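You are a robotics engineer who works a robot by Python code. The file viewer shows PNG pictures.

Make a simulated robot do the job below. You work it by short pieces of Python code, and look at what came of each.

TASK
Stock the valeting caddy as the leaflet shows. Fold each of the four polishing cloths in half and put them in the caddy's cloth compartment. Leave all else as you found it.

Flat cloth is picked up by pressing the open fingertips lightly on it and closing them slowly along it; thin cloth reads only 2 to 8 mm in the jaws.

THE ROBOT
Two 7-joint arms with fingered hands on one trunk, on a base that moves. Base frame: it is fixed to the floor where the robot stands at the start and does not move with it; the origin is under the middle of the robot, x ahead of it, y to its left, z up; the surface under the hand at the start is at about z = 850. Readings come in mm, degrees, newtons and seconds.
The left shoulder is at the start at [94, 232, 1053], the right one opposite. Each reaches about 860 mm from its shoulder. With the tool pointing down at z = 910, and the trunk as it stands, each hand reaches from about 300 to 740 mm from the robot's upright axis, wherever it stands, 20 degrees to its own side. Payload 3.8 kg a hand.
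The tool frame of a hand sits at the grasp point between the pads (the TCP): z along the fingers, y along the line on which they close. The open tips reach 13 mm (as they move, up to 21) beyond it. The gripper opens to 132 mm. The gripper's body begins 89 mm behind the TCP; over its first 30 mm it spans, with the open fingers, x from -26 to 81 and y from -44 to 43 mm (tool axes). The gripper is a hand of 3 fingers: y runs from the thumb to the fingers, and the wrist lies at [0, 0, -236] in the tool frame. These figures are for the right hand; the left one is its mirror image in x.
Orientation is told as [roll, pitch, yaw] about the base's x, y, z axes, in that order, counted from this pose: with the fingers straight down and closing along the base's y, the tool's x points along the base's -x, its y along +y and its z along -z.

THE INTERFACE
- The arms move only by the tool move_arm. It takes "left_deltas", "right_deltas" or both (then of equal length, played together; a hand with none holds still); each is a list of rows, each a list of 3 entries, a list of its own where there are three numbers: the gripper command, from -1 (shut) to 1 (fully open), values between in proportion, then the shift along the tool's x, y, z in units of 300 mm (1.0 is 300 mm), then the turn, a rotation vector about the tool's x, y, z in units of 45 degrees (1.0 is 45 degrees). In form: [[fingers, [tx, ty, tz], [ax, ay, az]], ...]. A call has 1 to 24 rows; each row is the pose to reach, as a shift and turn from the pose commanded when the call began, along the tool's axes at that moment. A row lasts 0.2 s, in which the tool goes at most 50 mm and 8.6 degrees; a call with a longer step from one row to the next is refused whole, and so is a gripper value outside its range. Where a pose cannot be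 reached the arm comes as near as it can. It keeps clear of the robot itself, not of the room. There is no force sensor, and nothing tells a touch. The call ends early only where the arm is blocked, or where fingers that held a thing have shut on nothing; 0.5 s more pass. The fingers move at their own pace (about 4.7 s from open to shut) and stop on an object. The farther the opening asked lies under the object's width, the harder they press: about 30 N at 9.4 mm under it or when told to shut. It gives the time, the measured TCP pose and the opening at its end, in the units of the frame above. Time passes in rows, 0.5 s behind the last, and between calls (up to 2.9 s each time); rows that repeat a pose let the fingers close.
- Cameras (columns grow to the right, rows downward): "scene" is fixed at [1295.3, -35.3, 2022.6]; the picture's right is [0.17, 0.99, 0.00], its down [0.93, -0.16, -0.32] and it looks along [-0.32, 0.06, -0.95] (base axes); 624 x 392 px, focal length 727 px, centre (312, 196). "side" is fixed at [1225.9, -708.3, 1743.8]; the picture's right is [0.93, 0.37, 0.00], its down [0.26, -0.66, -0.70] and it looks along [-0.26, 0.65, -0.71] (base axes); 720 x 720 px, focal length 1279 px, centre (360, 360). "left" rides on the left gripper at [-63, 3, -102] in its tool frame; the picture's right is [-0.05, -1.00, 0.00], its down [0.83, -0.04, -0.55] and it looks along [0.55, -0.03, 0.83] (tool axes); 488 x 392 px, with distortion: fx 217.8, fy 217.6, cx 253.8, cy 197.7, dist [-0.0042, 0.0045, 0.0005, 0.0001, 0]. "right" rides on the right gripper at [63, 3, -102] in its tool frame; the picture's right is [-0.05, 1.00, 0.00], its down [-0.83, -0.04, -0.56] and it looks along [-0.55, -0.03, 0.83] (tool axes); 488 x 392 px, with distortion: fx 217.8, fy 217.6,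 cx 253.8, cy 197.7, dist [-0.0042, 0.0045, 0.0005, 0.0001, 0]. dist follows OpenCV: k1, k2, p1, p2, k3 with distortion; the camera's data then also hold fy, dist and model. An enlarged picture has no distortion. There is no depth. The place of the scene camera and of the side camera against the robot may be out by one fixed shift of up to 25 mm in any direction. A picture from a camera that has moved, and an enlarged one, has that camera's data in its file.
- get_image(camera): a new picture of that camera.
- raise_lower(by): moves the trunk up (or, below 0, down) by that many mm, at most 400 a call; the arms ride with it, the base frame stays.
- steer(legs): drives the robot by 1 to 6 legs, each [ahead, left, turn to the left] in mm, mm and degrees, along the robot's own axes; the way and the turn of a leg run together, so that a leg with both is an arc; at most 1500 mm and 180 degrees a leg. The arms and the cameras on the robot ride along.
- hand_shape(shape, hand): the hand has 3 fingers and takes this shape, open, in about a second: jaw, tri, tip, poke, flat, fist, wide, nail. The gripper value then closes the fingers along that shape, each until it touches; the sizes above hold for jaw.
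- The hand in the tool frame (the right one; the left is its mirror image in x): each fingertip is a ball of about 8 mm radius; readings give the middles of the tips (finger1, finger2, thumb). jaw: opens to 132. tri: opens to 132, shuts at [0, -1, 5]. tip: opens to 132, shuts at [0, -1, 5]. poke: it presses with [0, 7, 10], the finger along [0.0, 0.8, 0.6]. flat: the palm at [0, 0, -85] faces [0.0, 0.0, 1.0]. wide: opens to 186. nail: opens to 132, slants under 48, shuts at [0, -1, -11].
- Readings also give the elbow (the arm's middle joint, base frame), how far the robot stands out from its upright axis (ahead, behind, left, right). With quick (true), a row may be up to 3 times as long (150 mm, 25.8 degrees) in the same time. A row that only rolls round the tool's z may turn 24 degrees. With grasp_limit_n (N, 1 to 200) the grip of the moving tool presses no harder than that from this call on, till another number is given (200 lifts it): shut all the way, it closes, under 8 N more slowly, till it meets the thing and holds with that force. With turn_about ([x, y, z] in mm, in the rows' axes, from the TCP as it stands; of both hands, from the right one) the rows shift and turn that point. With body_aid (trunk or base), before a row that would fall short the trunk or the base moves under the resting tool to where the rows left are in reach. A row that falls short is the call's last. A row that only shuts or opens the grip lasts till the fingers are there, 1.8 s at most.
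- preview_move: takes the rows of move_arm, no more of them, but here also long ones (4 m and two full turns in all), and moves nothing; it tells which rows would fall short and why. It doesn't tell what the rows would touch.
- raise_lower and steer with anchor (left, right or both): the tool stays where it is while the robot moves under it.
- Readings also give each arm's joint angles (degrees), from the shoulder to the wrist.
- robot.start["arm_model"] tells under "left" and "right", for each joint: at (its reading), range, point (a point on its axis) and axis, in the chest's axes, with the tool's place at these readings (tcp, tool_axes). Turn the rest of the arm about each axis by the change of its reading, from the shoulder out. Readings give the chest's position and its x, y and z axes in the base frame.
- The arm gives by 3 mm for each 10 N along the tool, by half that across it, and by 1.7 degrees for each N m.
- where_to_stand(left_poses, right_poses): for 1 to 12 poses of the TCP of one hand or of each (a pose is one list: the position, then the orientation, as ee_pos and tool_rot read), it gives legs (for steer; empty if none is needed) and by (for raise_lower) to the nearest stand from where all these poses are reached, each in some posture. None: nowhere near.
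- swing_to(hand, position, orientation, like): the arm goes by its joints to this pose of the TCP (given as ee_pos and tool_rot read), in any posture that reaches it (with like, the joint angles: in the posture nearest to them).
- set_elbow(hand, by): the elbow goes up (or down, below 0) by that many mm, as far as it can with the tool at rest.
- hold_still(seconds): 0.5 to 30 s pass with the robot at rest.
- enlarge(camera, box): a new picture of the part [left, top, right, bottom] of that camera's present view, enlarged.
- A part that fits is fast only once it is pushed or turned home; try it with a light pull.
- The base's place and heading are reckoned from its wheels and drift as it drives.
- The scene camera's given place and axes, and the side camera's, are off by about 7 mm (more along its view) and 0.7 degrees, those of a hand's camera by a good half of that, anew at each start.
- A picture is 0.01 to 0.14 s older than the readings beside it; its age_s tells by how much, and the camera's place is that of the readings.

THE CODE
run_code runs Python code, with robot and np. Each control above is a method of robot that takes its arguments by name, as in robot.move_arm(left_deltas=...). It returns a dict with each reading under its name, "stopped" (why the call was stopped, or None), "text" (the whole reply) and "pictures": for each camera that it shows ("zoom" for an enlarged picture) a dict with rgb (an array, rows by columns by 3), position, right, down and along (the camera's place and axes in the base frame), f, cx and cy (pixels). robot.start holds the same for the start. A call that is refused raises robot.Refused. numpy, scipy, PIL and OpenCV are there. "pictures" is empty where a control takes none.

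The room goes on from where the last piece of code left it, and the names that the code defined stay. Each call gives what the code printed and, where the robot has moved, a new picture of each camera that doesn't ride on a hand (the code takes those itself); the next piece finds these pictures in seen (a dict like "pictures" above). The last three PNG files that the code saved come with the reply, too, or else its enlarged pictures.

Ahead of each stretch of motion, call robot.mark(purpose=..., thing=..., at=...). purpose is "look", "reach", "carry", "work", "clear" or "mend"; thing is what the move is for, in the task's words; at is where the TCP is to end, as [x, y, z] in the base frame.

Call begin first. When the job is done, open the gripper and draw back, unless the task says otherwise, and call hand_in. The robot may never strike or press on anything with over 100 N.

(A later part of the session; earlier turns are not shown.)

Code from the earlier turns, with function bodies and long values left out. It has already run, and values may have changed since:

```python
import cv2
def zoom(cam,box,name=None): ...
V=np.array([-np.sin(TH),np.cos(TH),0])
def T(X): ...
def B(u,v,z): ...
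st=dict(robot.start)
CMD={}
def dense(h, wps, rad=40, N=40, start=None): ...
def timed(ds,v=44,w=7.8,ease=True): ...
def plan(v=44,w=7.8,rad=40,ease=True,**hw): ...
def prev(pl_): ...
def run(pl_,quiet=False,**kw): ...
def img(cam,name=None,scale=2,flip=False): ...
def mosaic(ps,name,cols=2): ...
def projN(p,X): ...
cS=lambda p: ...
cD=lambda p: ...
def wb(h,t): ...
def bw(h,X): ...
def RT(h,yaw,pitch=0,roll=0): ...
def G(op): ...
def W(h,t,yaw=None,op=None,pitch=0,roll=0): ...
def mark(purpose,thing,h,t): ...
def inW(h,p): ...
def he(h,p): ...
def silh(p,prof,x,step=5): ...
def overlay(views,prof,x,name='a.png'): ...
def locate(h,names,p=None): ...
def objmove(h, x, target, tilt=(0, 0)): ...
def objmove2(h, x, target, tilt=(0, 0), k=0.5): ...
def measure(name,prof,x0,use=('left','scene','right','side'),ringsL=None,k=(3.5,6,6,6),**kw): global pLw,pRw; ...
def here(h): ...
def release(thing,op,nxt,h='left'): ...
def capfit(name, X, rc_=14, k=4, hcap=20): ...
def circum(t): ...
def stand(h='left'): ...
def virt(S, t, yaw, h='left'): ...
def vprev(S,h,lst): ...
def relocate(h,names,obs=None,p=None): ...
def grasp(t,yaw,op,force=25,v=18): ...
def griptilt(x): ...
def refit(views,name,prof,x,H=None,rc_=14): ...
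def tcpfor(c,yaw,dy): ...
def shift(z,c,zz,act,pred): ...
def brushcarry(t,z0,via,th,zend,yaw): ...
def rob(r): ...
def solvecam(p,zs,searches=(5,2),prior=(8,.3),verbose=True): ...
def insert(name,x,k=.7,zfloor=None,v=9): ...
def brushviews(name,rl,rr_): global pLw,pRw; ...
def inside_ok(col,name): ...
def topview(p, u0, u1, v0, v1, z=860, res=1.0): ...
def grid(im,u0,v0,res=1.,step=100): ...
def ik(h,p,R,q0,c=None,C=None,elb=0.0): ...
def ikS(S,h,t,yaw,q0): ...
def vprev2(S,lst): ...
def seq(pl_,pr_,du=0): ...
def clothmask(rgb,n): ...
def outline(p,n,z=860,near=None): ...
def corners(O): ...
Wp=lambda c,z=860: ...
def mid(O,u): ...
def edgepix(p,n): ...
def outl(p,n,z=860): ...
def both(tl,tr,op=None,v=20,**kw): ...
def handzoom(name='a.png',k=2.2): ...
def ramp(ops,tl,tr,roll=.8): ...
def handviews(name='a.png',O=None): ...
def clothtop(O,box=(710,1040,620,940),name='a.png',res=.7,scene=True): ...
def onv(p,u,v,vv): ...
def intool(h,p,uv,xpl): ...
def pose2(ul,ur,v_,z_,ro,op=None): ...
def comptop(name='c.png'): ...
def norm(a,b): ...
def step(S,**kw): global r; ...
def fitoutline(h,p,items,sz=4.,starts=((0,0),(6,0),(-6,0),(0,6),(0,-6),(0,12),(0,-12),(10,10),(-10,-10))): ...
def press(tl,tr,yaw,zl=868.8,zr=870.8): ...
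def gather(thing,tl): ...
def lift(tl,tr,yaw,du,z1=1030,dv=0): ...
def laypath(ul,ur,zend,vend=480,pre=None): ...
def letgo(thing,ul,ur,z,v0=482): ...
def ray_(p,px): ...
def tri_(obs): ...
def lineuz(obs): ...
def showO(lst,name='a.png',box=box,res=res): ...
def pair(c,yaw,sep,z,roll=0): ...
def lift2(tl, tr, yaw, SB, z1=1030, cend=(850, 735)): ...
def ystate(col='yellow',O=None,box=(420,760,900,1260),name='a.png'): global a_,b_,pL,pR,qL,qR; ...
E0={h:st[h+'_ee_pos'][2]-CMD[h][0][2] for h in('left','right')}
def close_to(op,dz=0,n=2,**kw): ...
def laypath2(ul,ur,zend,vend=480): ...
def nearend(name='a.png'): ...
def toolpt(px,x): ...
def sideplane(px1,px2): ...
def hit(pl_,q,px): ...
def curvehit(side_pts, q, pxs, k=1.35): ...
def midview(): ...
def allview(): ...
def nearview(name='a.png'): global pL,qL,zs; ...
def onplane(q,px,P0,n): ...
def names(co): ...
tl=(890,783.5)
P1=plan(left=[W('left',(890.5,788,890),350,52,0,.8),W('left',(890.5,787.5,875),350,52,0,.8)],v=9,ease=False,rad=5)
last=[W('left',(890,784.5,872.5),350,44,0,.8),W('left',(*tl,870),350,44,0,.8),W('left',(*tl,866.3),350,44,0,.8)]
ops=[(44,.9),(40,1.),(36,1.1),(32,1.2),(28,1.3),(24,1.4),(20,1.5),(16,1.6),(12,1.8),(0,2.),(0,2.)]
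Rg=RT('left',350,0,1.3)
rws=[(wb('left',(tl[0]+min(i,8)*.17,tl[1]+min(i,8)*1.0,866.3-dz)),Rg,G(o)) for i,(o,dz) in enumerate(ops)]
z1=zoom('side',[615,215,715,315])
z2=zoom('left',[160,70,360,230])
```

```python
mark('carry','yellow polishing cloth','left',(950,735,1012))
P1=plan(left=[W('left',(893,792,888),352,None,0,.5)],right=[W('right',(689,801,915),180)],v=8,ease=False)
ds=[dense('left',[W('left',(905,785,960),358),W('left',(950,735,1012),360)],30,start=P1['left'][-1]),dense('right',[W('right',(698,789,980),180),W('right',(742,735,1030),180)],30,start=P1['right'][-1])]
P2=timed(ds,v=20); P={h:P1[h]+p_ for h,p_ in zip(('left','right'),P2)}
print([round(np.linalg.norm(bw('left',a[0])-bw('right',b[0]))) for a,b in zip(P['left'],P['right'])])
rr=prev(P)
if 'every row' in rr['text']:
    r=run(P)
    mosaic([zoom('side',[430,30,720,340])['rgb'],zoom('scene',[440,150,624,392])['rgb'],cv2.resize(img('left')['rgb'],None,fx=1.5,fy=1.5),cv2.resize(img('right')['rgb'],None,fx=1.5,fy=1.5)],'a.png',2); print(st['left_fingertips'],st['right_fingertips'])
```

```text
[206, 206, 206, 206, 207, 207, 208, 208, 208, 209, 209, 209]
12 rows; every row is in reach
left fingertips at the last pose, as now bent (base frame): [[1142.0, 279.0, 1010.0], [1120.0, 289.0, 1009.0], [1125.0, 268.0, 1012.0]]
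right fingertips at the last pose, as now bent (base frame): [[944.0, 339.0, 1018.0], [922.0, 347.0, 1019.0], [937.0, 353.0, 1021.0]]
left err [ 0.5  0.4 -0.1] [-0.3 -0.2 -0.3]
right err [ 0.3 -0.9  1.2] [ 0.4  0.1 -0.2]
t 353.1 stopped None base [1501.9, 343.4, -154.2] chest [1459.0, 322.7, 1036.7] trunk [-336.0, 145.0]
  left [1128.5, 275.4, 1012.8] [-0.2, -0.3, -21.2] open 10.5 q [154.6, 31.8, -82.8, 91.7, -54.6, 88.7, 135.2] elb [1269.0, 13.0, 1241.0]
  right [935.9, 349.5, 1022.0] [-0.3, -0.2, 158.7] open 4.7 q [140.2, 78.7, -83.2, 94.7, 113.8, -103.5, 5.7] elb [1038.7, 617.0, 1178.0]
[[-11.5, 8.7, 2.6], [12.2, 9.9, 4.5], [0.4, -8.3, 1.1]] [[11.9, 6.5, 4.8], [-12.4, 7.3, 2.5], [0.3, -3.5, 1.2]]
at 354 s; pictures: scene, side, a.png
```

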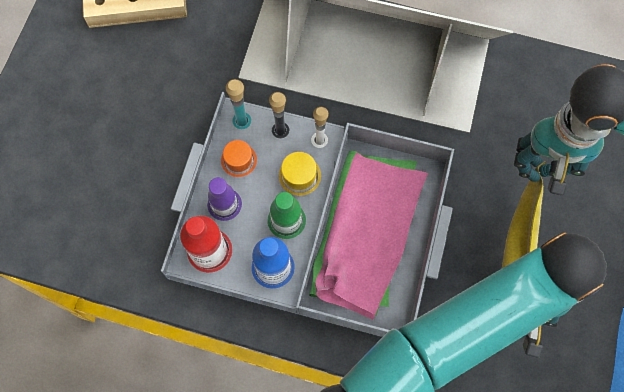

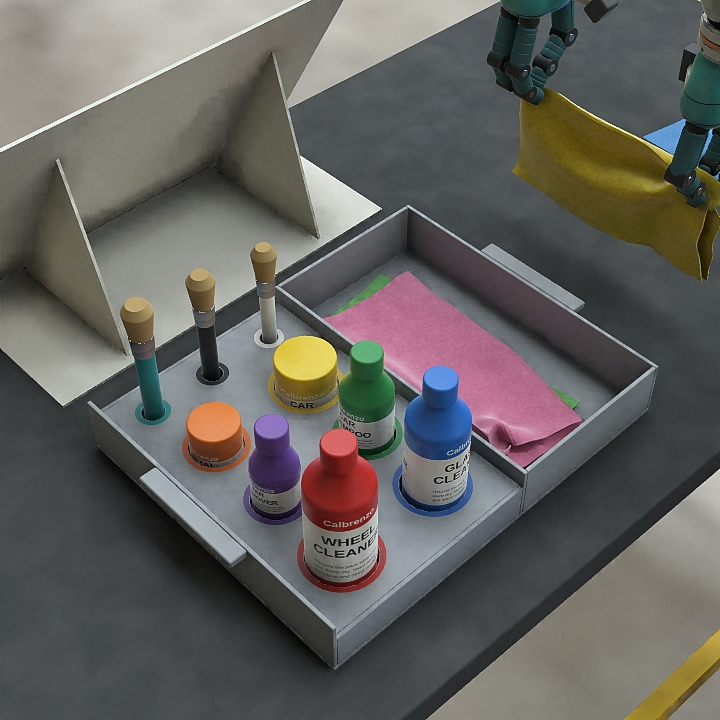

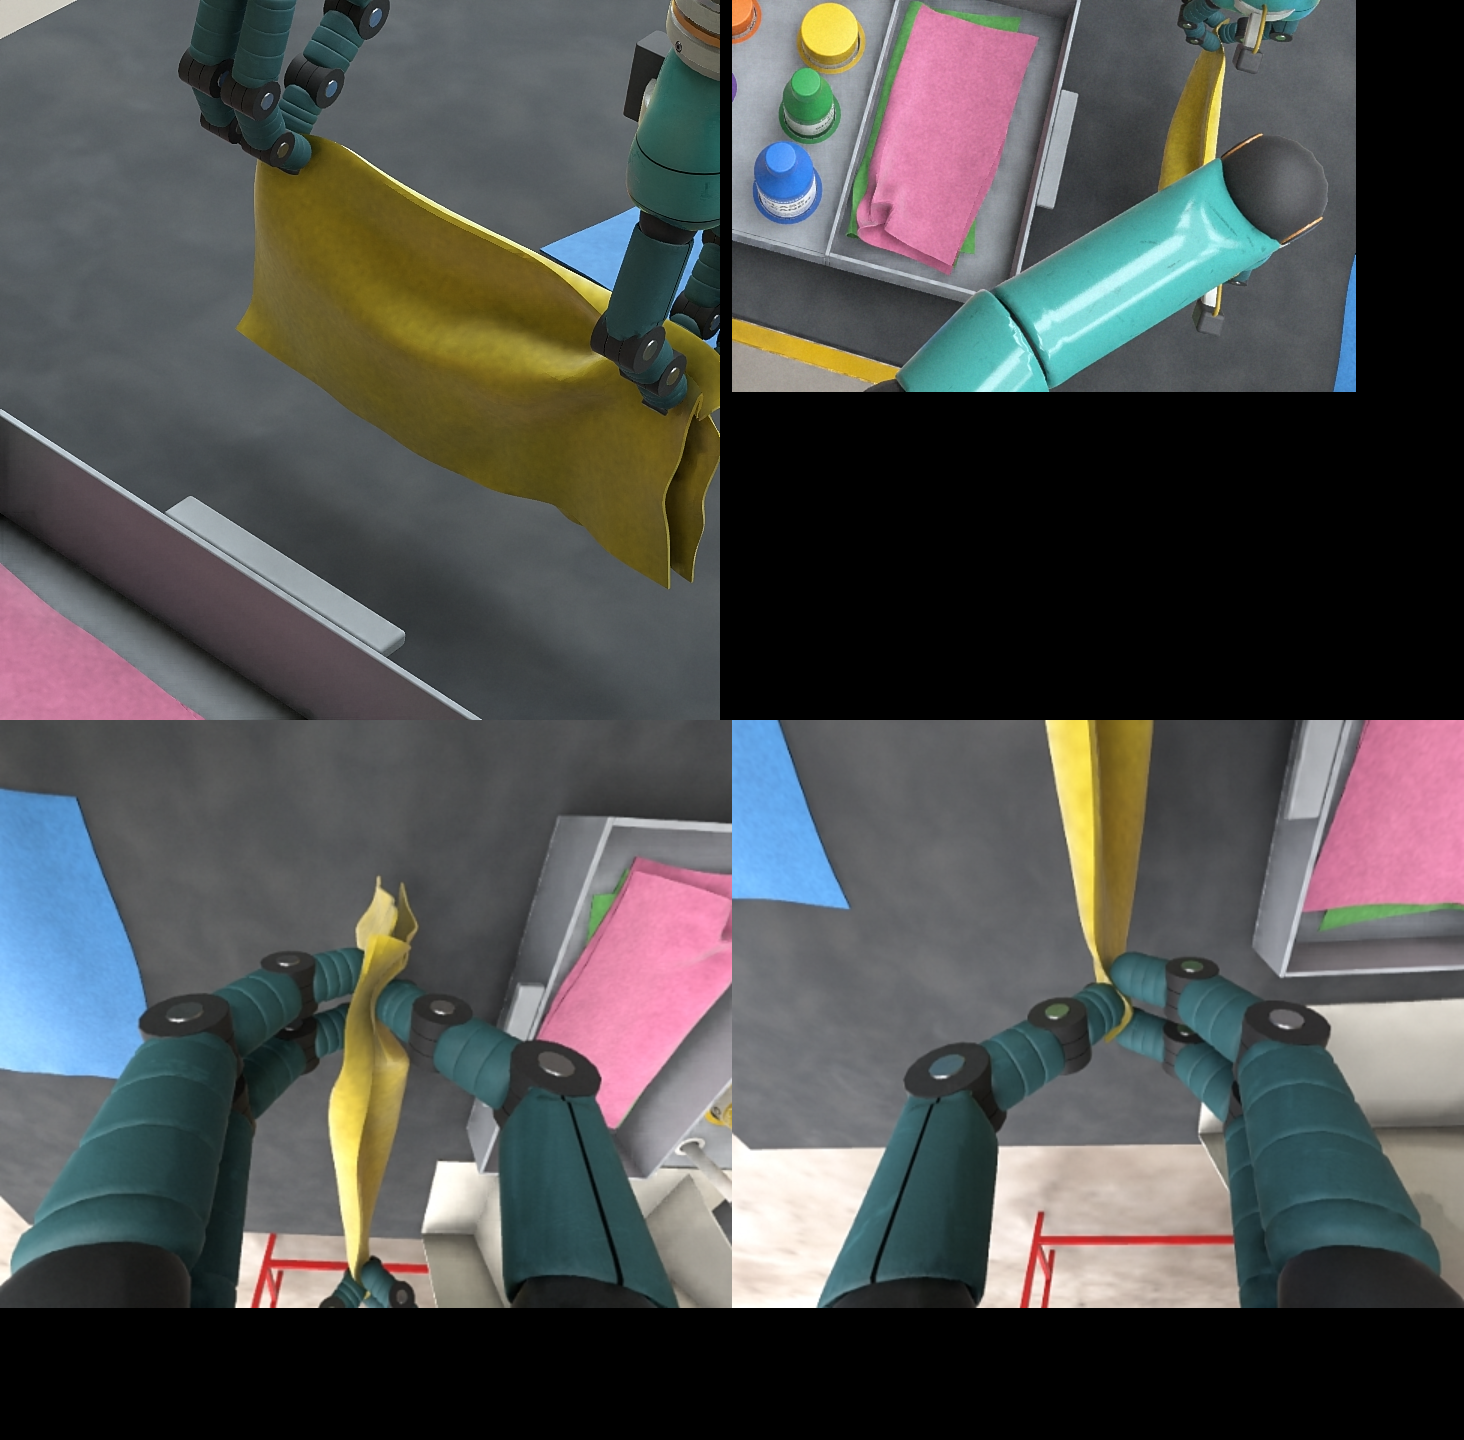

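```python
q1=cD(zoom('side',[430,30,720,340])); pL=img('left'); qL=inW('left',he('left',pL))
print(tri_([(q1,(668,587)),(qL,(403/1.5,163/1.5))]),tri_([(q1,(692,582)),(qL,(378/1.5,157/1.5))]))
o,d=ray_(q1,(238,329)); 
for vv in (720,735): t=(vv-o@V)/(d@V); print(T(o+t*d))
def laypath3(ul,ur,zend,vend=480,k=18):
    prof_=[(665,1008,0,0),(615,988,0,0),(572,965,2,.1),(546,947,4,.4),(522,zend+31,7,.7),(498,zend+10,10,.9),(vend,zend,12,1)]
    d={'right':[W('right',(ur,v_,z_),180,None,0,ro) for v_,z_,ro,s in prof_],
       'left':[W('left',(ul,v_+k*np.sin(s*np.pi/2),z_-k*np.cos(s*np.pi/2)*(1-s*s)),360,None,0,-ro*.25) for v_,z_,ro,s in prof_]}
    A=timed([dense(h,d[h][:1],50) for h in d],v=22,ease=False)
    Bp=timed([dense(h,d[h][1:],15,start=a[-1]) for h,a in zip(d,A)],v=15,ease=False)
    return {h:a+b for h,a,b in zip(d,A,Bp)}
P=laypath3(955,746,896); rr=prev(P)
for a,b in zip(P['left'],P['right']): print(bw('left',a[0]).round(),bw('right',b[0]).round())
```

```text
(array([974.3, 721. , 928.2]), [1.3, 1.3]) (array([976.6, 734.7, 924.4]), [0.6, 0.6])
[738.8 720.  931.2]
[727.  735.  916.8]
19 rows; every row is in reach
left fingertips at the last pose, as now bent (base frame): [[1062.0, 56.0, 894.0], [1040.0, 65.0, 893.0], [1045.0, 44.0, 897.0]]
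right fingertips at the last pose, as now bent (base frame): [[856.0, 99.0, 885.0], [834.0, 108.0, 886.0], [849.0, 114.0, 885.0]]
[ 951.  718. 1006.] [ 743.  717. 1024.]
[ 952.  700. 1001.] [ 744.  700. 1019.]
[954. 682. 996.] [ 745.  682. 1013.]
[955. 665. 990.] [ 746.  665. 1008.]
[955. 652. 985.] [ 746.  652. 1003.]
[955. 638. 979.] [746. 638. 997.]
[955. 625. 974.] [746. 625. 992.]
[955. 612. 968.] [746. 611. 986.]
[955. 600. 961.] [746. 598. 979.]
[955. 588. 955.] [746. 586. 972.]
[955. 576. 948.] [746. 573. 965.]
[955. 567. 942.] [746. 561. 957.]
[955. 559. 936.] [746. 549. 949.]
[955. 550. 931.] [746. 538. 940.]
[955. 541. 925.] [746. 526. 931.]
[955. 532. 918.] [746. 515. 921.]
[955. 522. 910.] [746. 504. 912.]
[955. 510. 903.] [746. 493. 903.]
[955. 498. 896.] [746. 480. 896.]
at 354 s; pictures: scene, side, 1047_zoom.png
```

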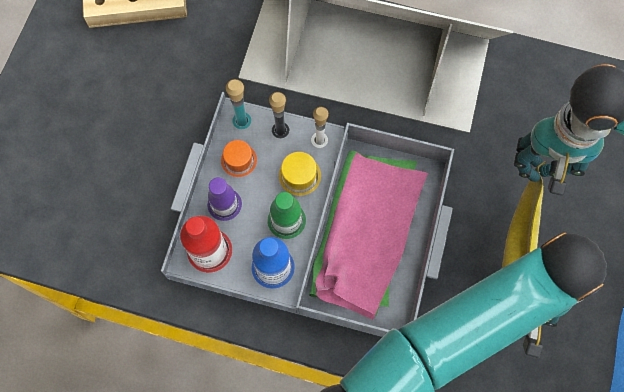

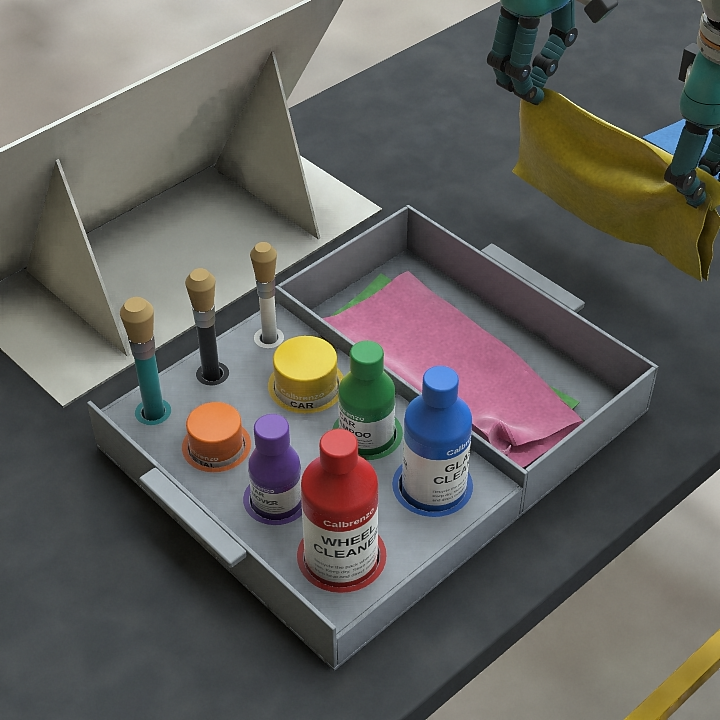

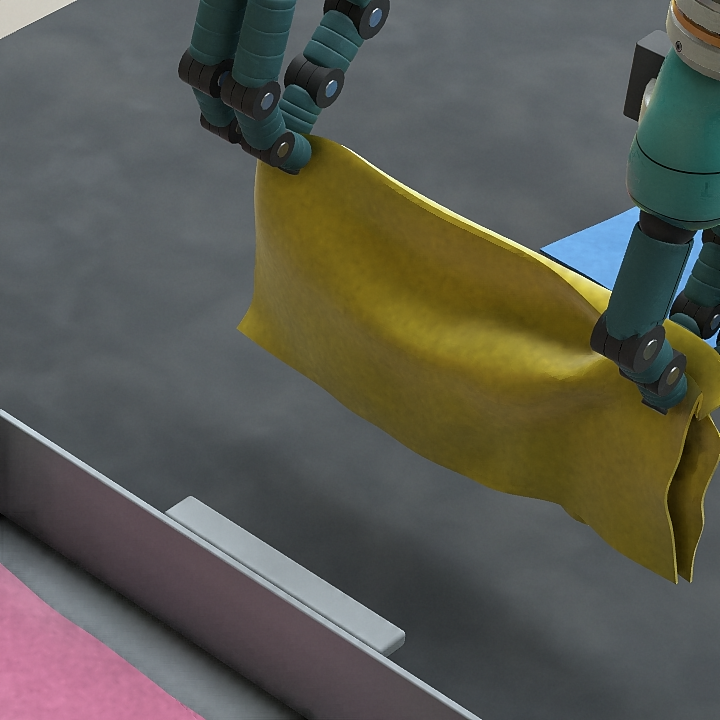

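```python
mark('carry','yellow polishing cloth','left',(955,498,896))
r=run(P); allview()
```

```text
right err [-0.  -0.8  0. ] [ 0.3 -0.  -0.1]
left err [-0.4 -0.4 -0. ] [ 0.  -0.2  0. ]
t 358.2 stopped None base [1501.9, 343.4, -154.2] chest [1459.1, 322.3, 1035.8] trunk [-336.0, 145.0]
  left [1047.5, 51.5, 896.9] [-2.9, -0.2, -20.9] open 8.4 q [136.3, 50.8, -92.1, 91.4, -72.2, 84.4, 110.6] elb [1292.9, -112.2, 1158.0]
  right [847.4, 110.3, 886.8] [11.7, -0.1, 158.8] open 4.7 q [126.7, 41.1, -83.8, 54.0, 102.3, -80.3, -2.7] elb [1012.1, 415.1, 1102.0]
at 358 s; pictures: scene, side, a.png
```

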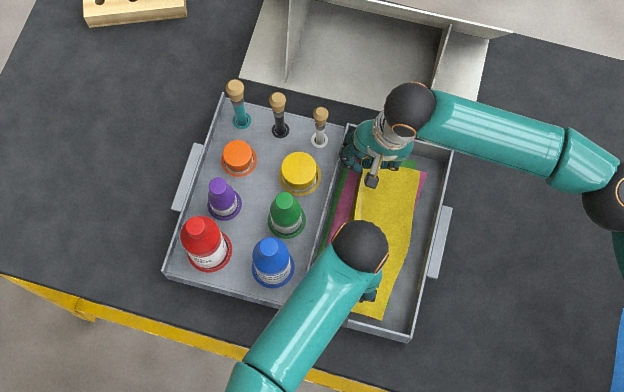

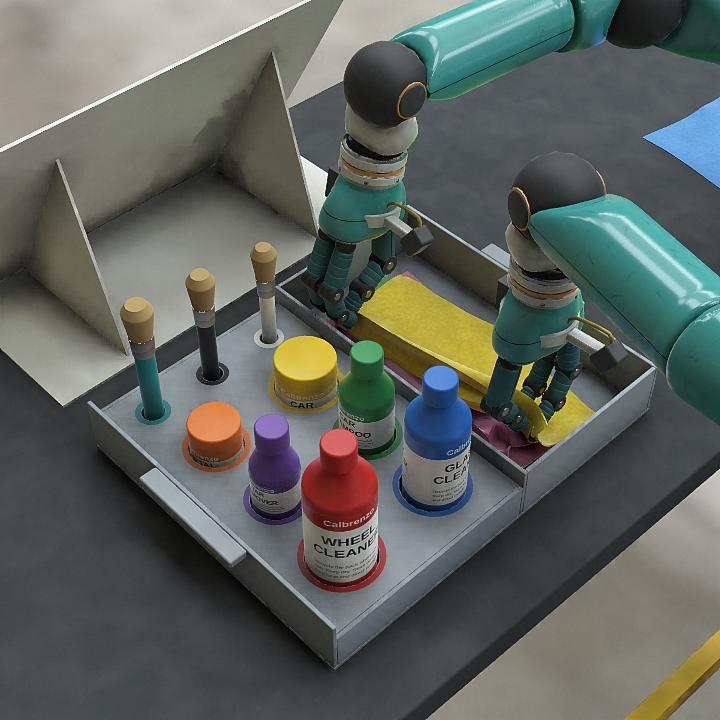

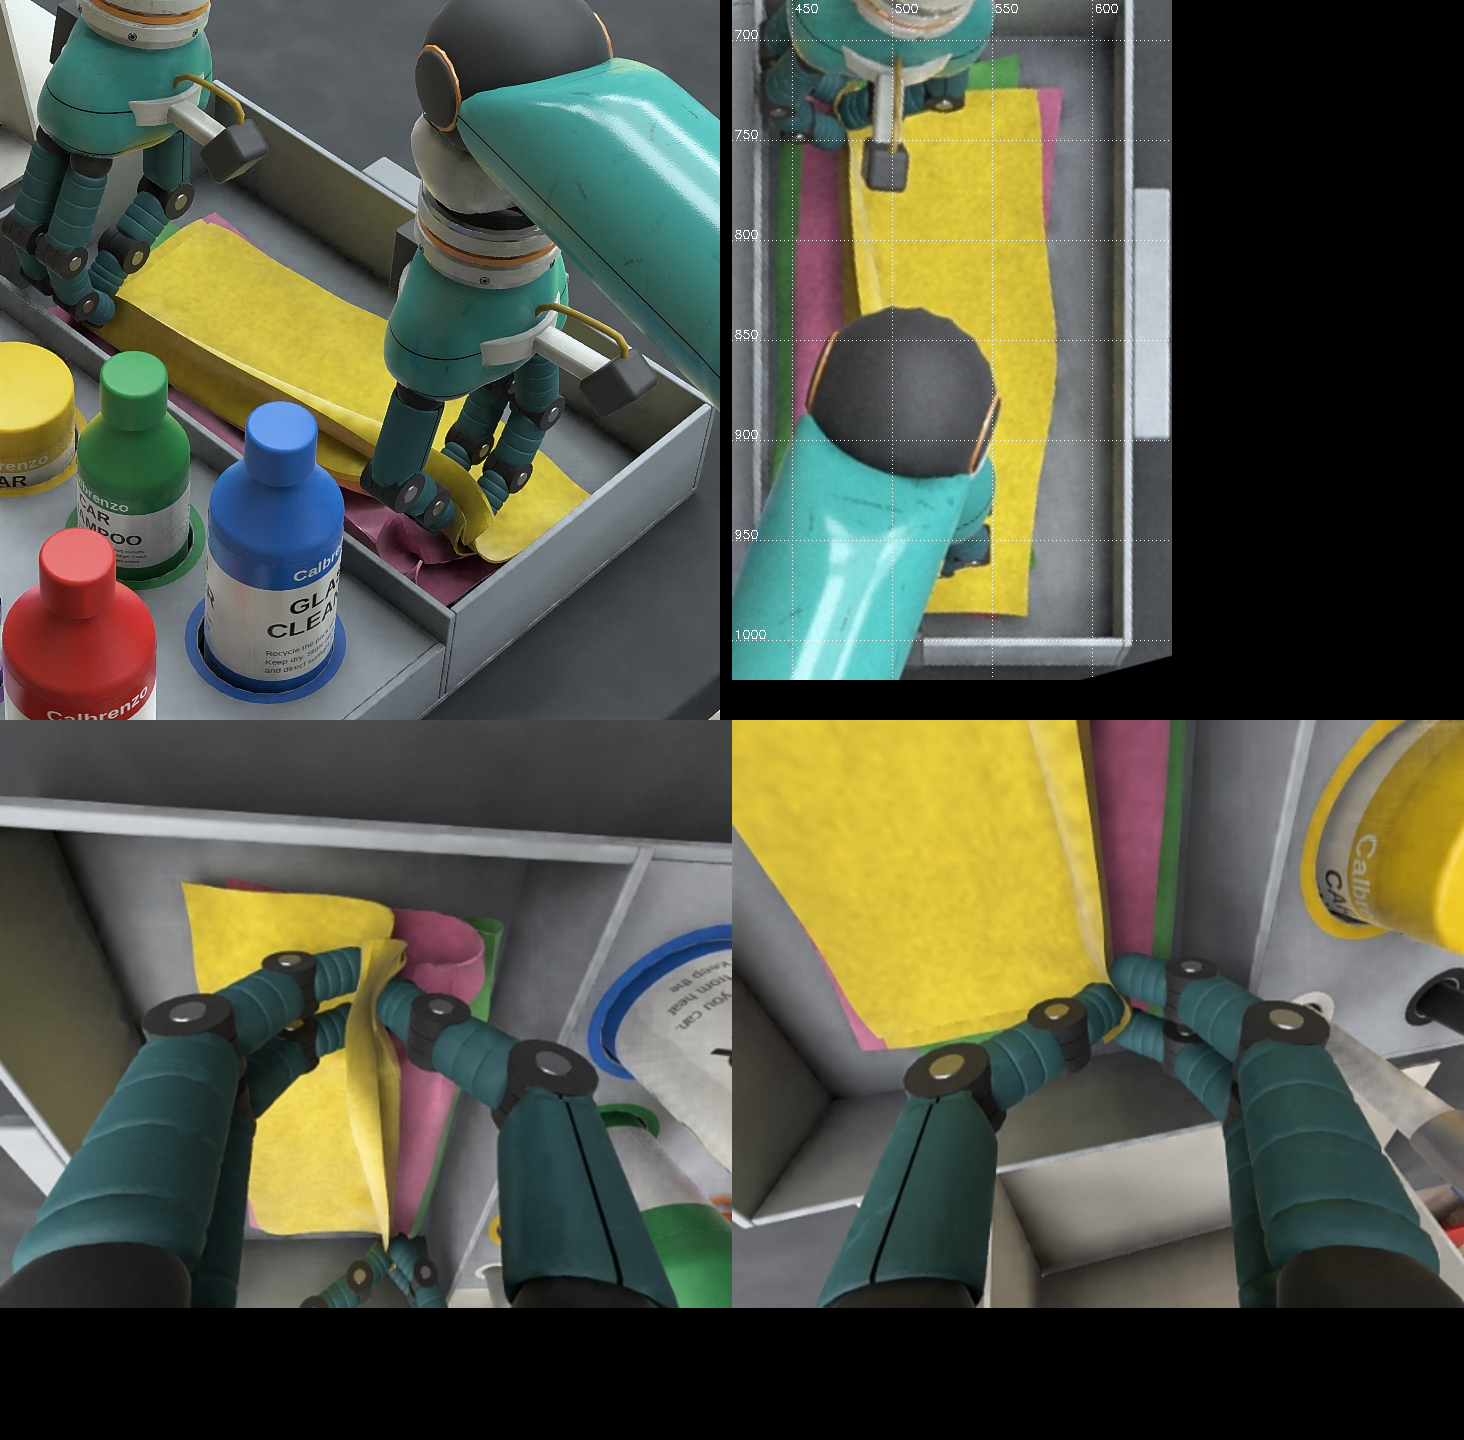

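```python
z1=zoom('left',[90,80,300,200]); z2=zoom('right',[20,120,270,260]); z3=zoom('side',[490,370,610,470]); z4=zoom('side',[340,250,460,350])
mosaic([cv2.resize(z1['rgb'],None,fx=1.8,fy=1.8),cv2.resize(z2['rgb'],None,fx=1.8,fy=1.8),z3,z4],'a.png',2)
```

```text
at 358 s; pictures: a.png
```

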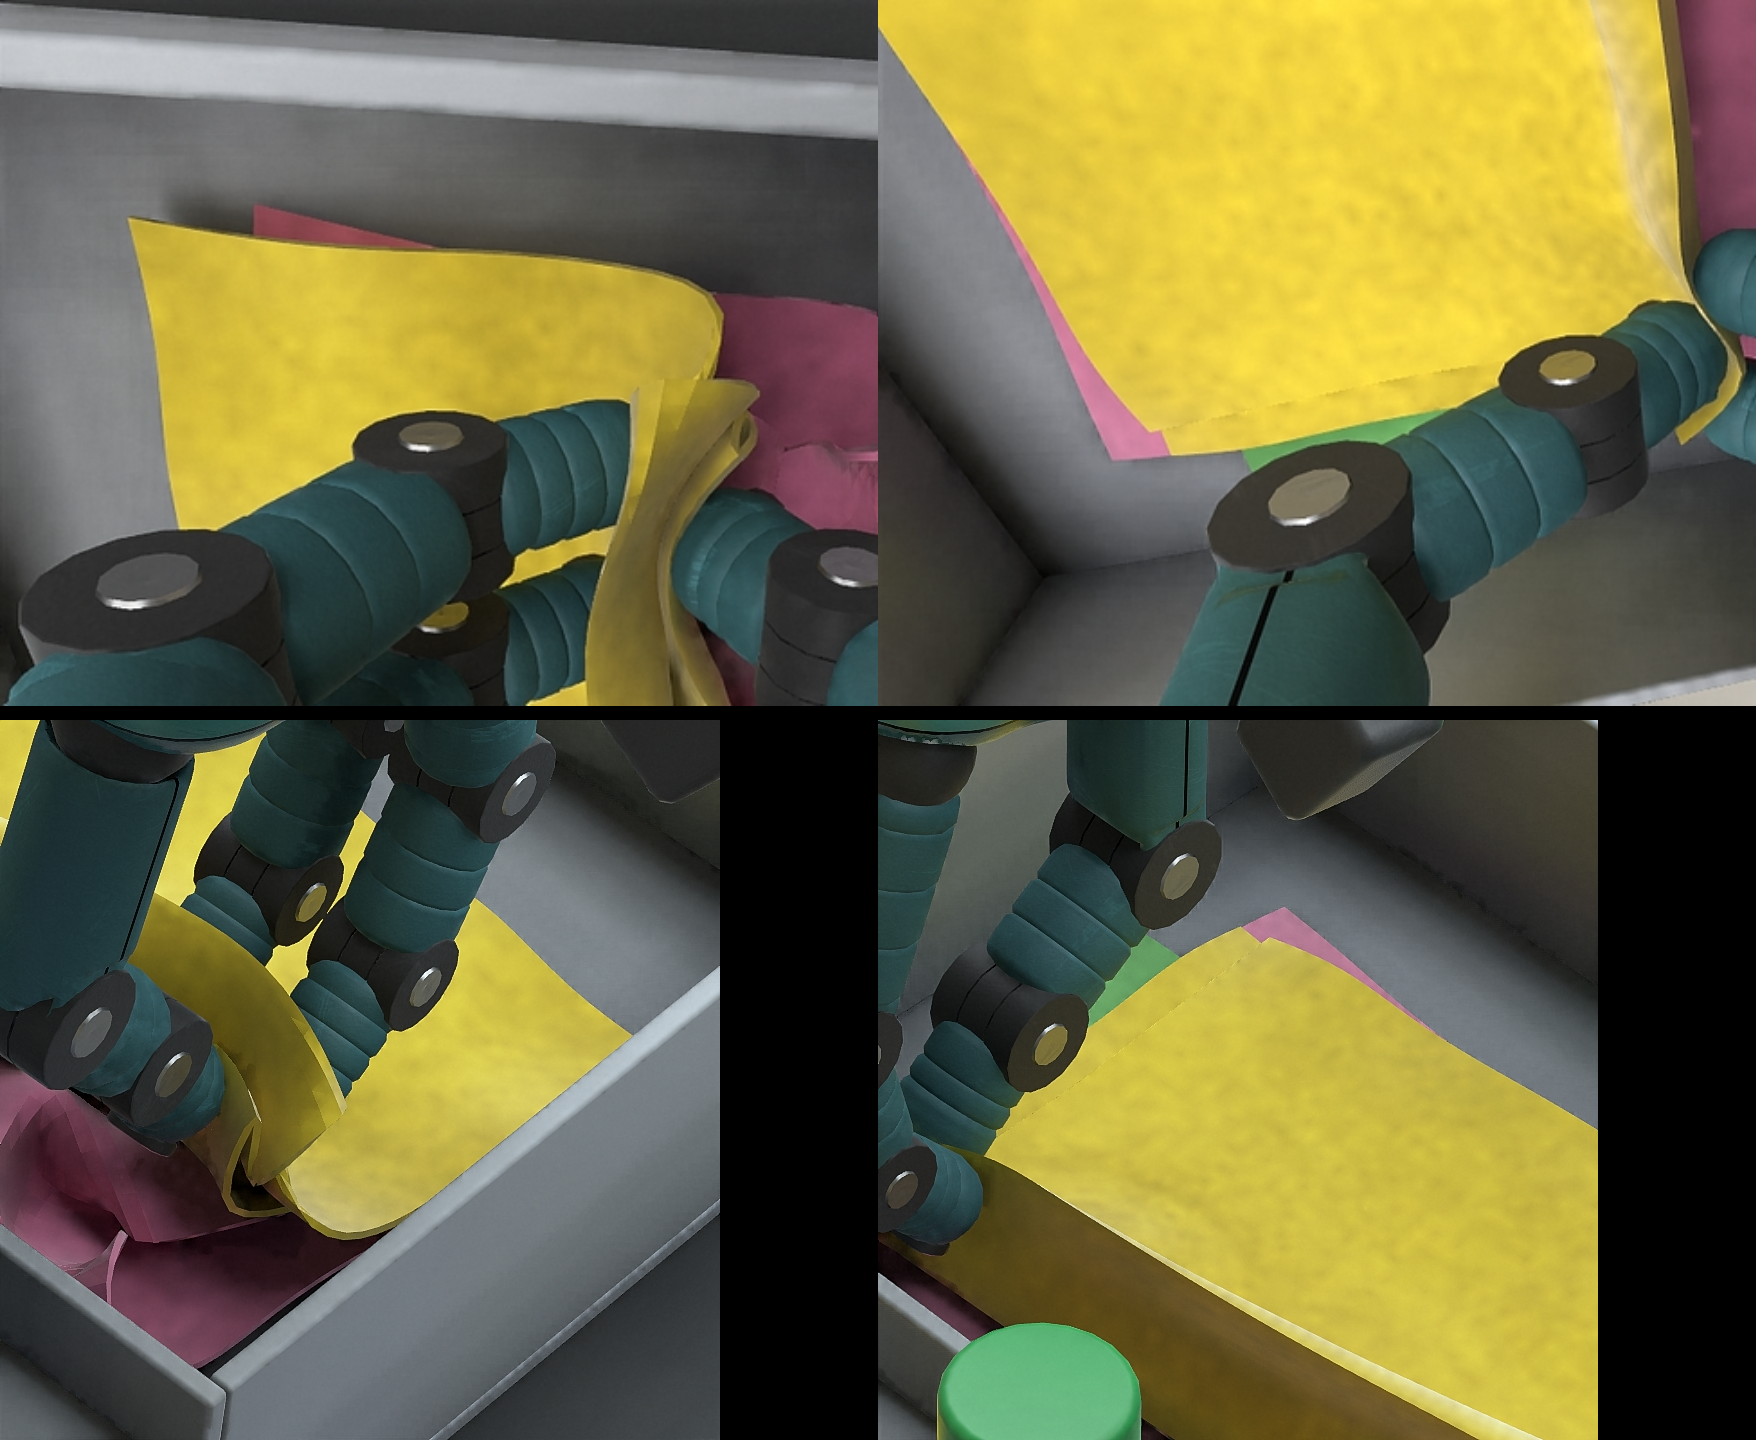

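```python
mark('clear','yellow polishing cloth','left',(955,492,975))
run({'left':[(wb('left',(955,497,898)),RT('left',360,0,-3),G(19))]*2,'right':[(wb('right',(746,482,898)),RT('right',180,0,12),G(22))]*2},quiet=True)
P=plan(left=[W('left',(955,486,908),360,None,0,-8),W('left',(955,479,922),360,None,0,-10),W('left',(955,492,975),360,None,0,-2)],
       right=[W('right',(746,481,908),180,None,0,11),W('right',(746,481,921),180,None,0,10),W('right',(746,492,975),180,None,0,2)],v=13,rad=10)
r=run(P); allview()
```

```text
left err [-0.3  0.6  0.2] [-0.2  0.1 -0.1]
right err [ 0.2 -0.5  0.7] [ 0.2  0.  -0.1]
t 361.4 stopped None base [1501.9, 343.5, -154.2] chest [1459.0, 322.7, 1035.5] trunk [-336.0, 145.0]
  left [1045.5, 46.9, 976.1] [-2.2, 0.0, -21.0] open 17.1 q [142.9, 51.2, -89.9, 84.6, -66.2, 92.3, 105.8] elb [1303.1, -102.2, 1190.1]
  right [852.0, 121.8, 966.5] [1.8, -0.1, 158.8] open 23.2 q [135.9, 27.3, -86.2, 23.5, 105.1, -100.0, -16.8] elb [1056.1, 338.9, 1134.9]
at 361 s; pictures: scene, side, a.png
```

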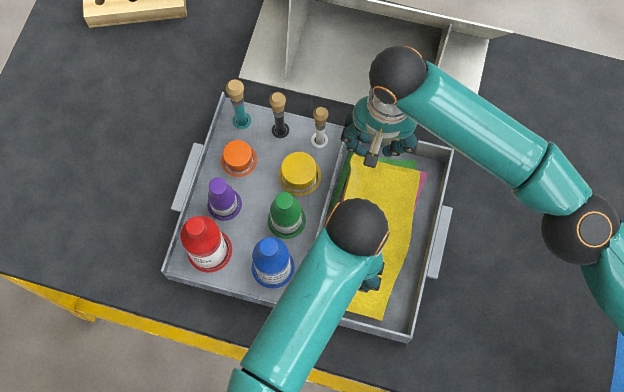

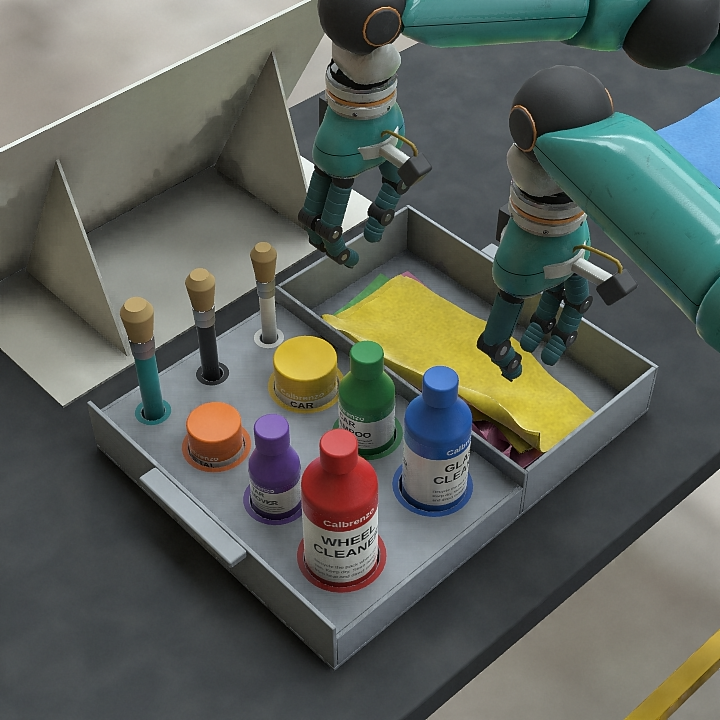

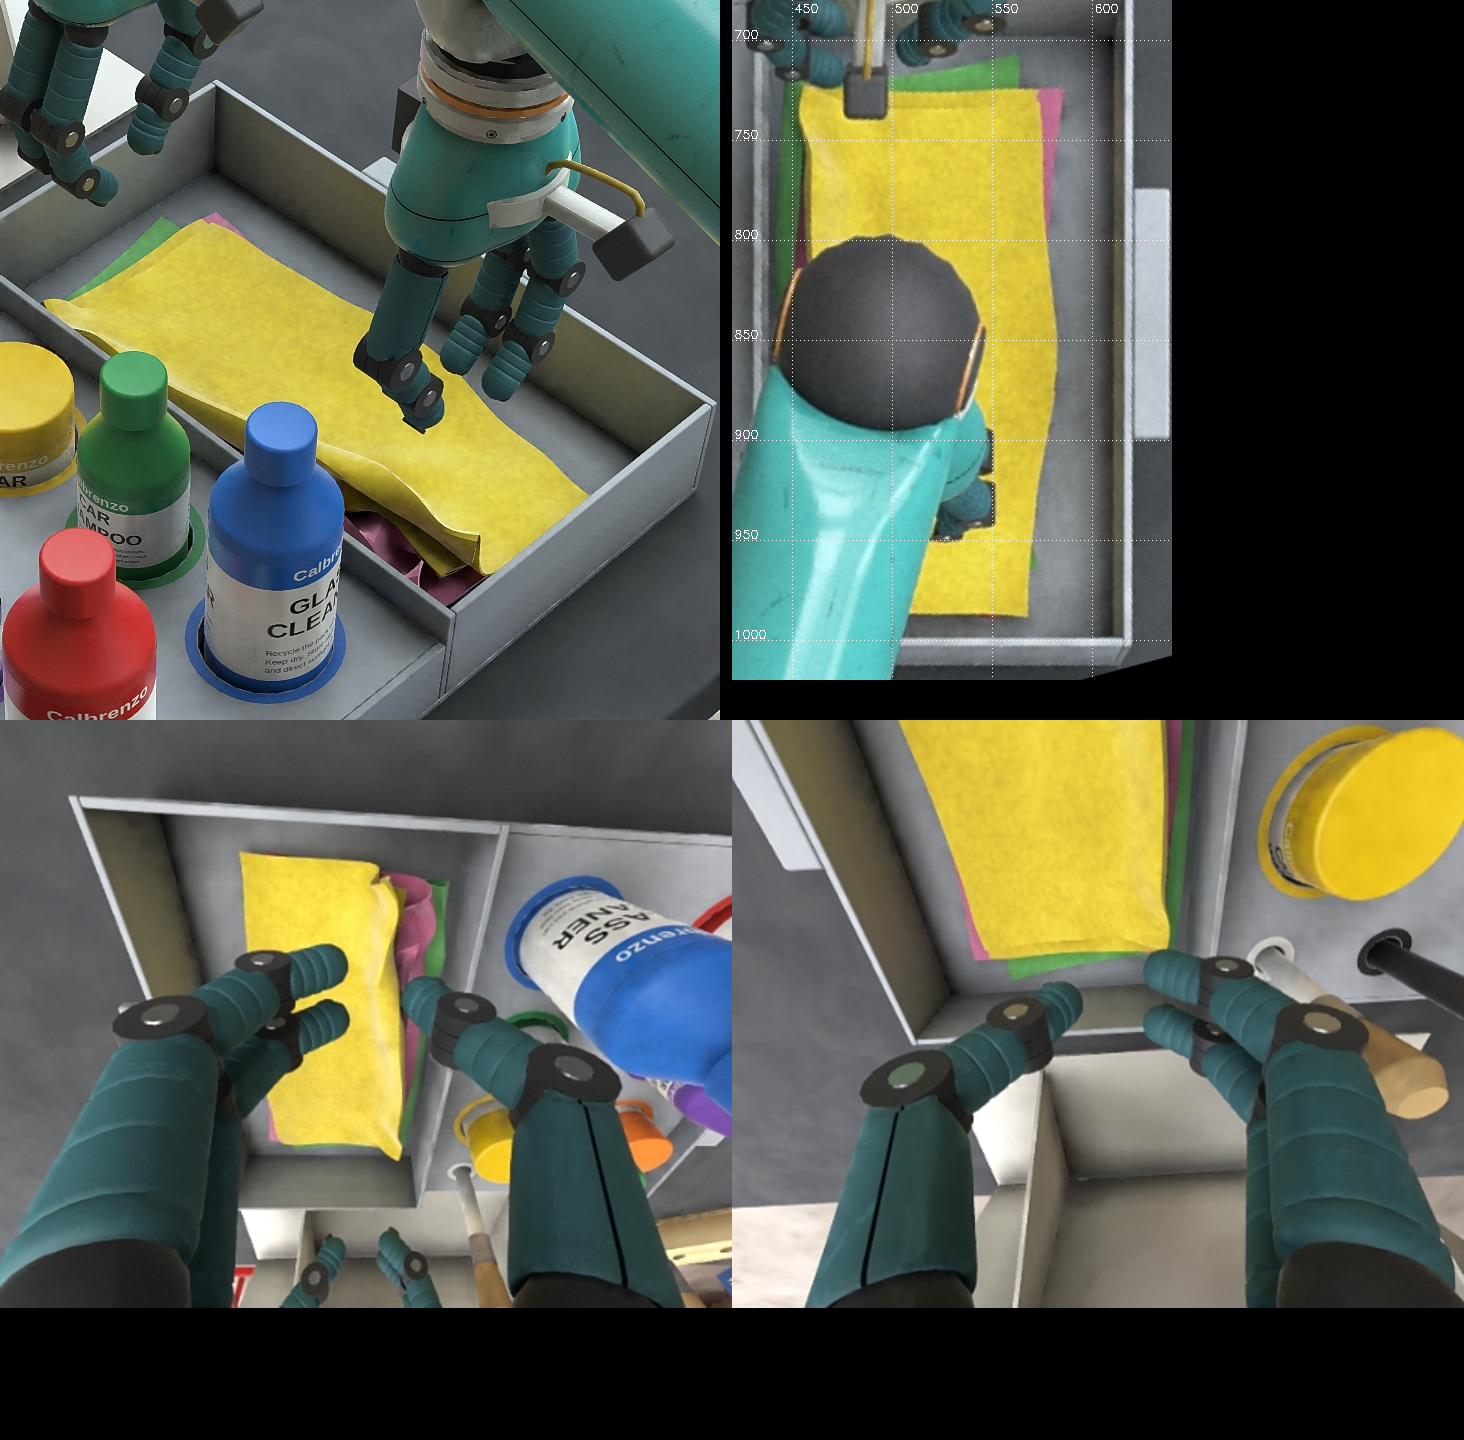

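```python
z1=zoom('left',[150,70,330,215]); z3=zoom('side',[460,375,570,475])
mosaic([cv2.resize(z1['rgb'],None,fx=1.8,fy=1.8),z3],'a.png',2)
```

```text
at 361 s; pictures: a.png
```

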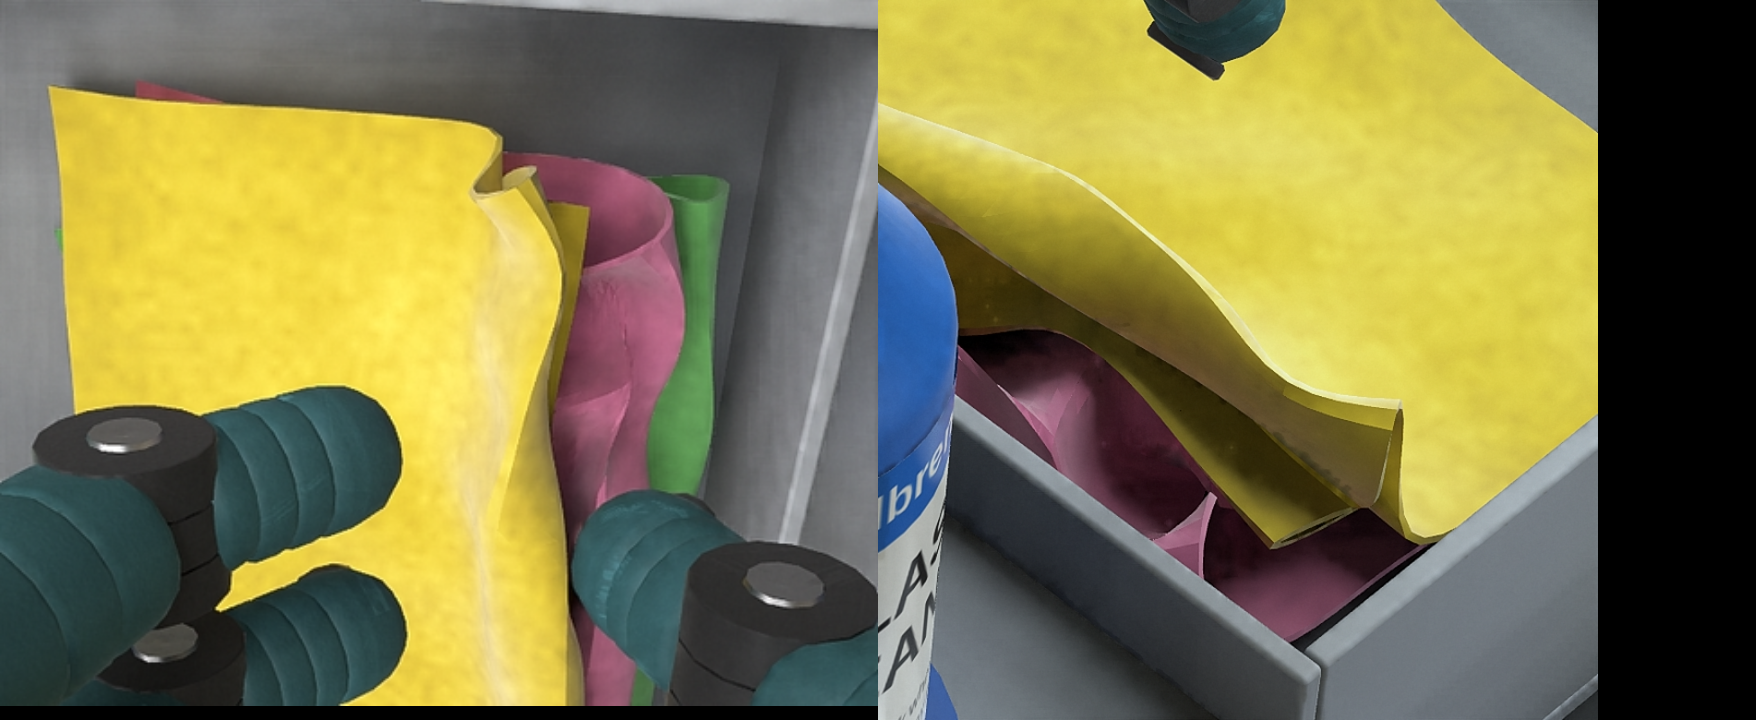

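```python
q2=inW('left',he('left',z1)); q1=cD(z3)
print('crest',tri_([(q2,(476/1.8,192/1.8)),(q1,(522,403))]))
print('valley',tri_([(q2,(533/1.8,170/1.8)),(q1,(498,505))]))
print('low pleat',tri_([(q2,(588/1.8,207/1.8)),(q1,(396,547))]))
print('foot',tri_([(q2,(498/1.8,135/1.8)),(q1,(535,538))]))
pR=img('right'); qR=inW('right',he('right',pR)); pL=img('left'); qL=inW('left',he('left',pL))
zs=cS(zoom('scene',[290,110,470,345]))
print('near corner',tri_([(q2,(50/1.8,87/1.8)),(zs,tuple(projN(zs,B(988,568,872))[0]))]))
print('far fold corner',tri_([(qL,(400/1.5,(1160-720)/1.5)),(qR,((1170-732)/1.5,(948-720)/1.5))]))
# crest line: rays from the side view cut with rays of the left view
for px in [(410,380),(350,315),(290,250),(195,178),(100,142),(0,105)]:
    o,d=ray_(q1,px); best=None
    cl=np.array([(476,192),(500,215),(530,238),(555,265),(560,310),(545,370),(520,450),(500,520),(497,600),(505,700)])/1.8
    cl=np.concatenate([np.linspace(cl[i],cl[i+1],8) for i in range(len(cl)-1)])
    res_=[tri_([(q2,tuple(c)),(q1,px)]) for c in cl]; k_=np.argmin([e[1][0] for e in res_]); print(px,res_[k_])
```

```text
crest (array([978.4, 492.5, 897.7]), [1.1, 1.1])
valley (array([981.6, 483.4, 887.6]), [0.3, 0.3])
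low pleat (array([974.2, 472.6, 881. ]), [0.1, 0.1])
foot (array([984.9, 489. , 878.8]), [0.1, 0.1])
near corner (array([986.9, 568.4, 864.9]), [0.1, 0.1])
far fold corner (array([734.6, 457.6, 897.3]), [0.1, 0.1])
(410, 380) (array([967.5, 479.5, 904.5]), [0.2, 0.2])
(350, 315) (array([955.6, 480.4, 907.2]), [0.2, 0.2])
(290, 250) (array([941.9, 483.5, 907.1]), [0.4, 0.4])
(195, 178) (array([922.9, 486.6, 903.4]), [0.4, 0.4])
(100, 142) (array([905.5, 486.1, 898.3]), [0.3, 0.3])
(0, 105) (array([888.5, 484.5, 893.5]), [0.0, 0.0])
at 361 s; pictures: 1072_zoom.png
```

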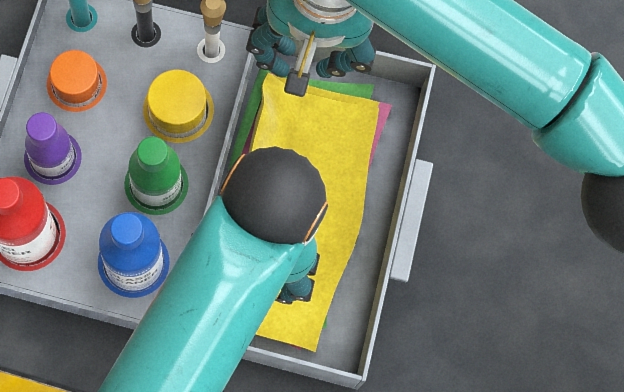

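```python
mark('work','smooth the fold of the yellow polishing cloth','left',(952,482,893))
P=plan(left=[W('left',(952,516,935),360,None,0,-2),W('left',(952,514,905),360,None,0,-4),W('left',(952,487,901),360,None,0,-6),W('left',(952,483,893),360,None,0,-6)],
       right=[W('right',(750,504,935),180,18,0,4),W('right',(750,500,904),180,18,0,6),W('right',(750,481,900),180,18,0,9),W('right',(750,478,893),180,18,0,9)],v=12,rad=10)
rr=prev(P)
if 'every row' in rr['text']:
    r=run(P); print('give',{h:round(st[h+'_ee_pos'][2]-CMD[h][0][2]-E0[h],1) for h in E0}); allview()
```

```text
11 rows; every row is in reach
left fingertips at the last pose, as now bent (base frame): [[1057.0, 51.0, 887.0], [1034.0, 58.0, 886.0], [1033.0, 22.0, 891.0]]
right fingertips at the last pose, as now bent (base frame): [[855.0, 85.0, 882.0], [832.0, 93.0, 882.0], [857.0, 125.0, 877.0]]
left err [-0.4  0.5 -0. ] [ 0.2 -0.1 -0.1]
right err [0.7 0.7 1.3] [ 0.1  0.2 -0.1]
t 364.1 stopped None base [1501.9, 343.5, -154.2] chest [1459.0, 323.1, 1035.4] trunk [-336.0, 145.0]
  left [1039.4, 39.5, 893.9] [-5.8, 0.0, -21.0] open 17.1 q [136.8, 50.4, -93.7, 90.6, -74.5, 84.2, 110.0] elb [1290.8, -109.2, 1158.9]
  right [851.1, 108.5, 885.1] [9.0, -0.2, 158.8] open 17.1 q [127.8, 38.2, -85.8, 49.7, 103.8, -82.7, -4.1] elb [1018.1, 398.9, 1102.9]
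give {'left': np.float64(0.1), 'right': np.float64(1.3)}
at 364 s; pictures: scene, side, a.png
```

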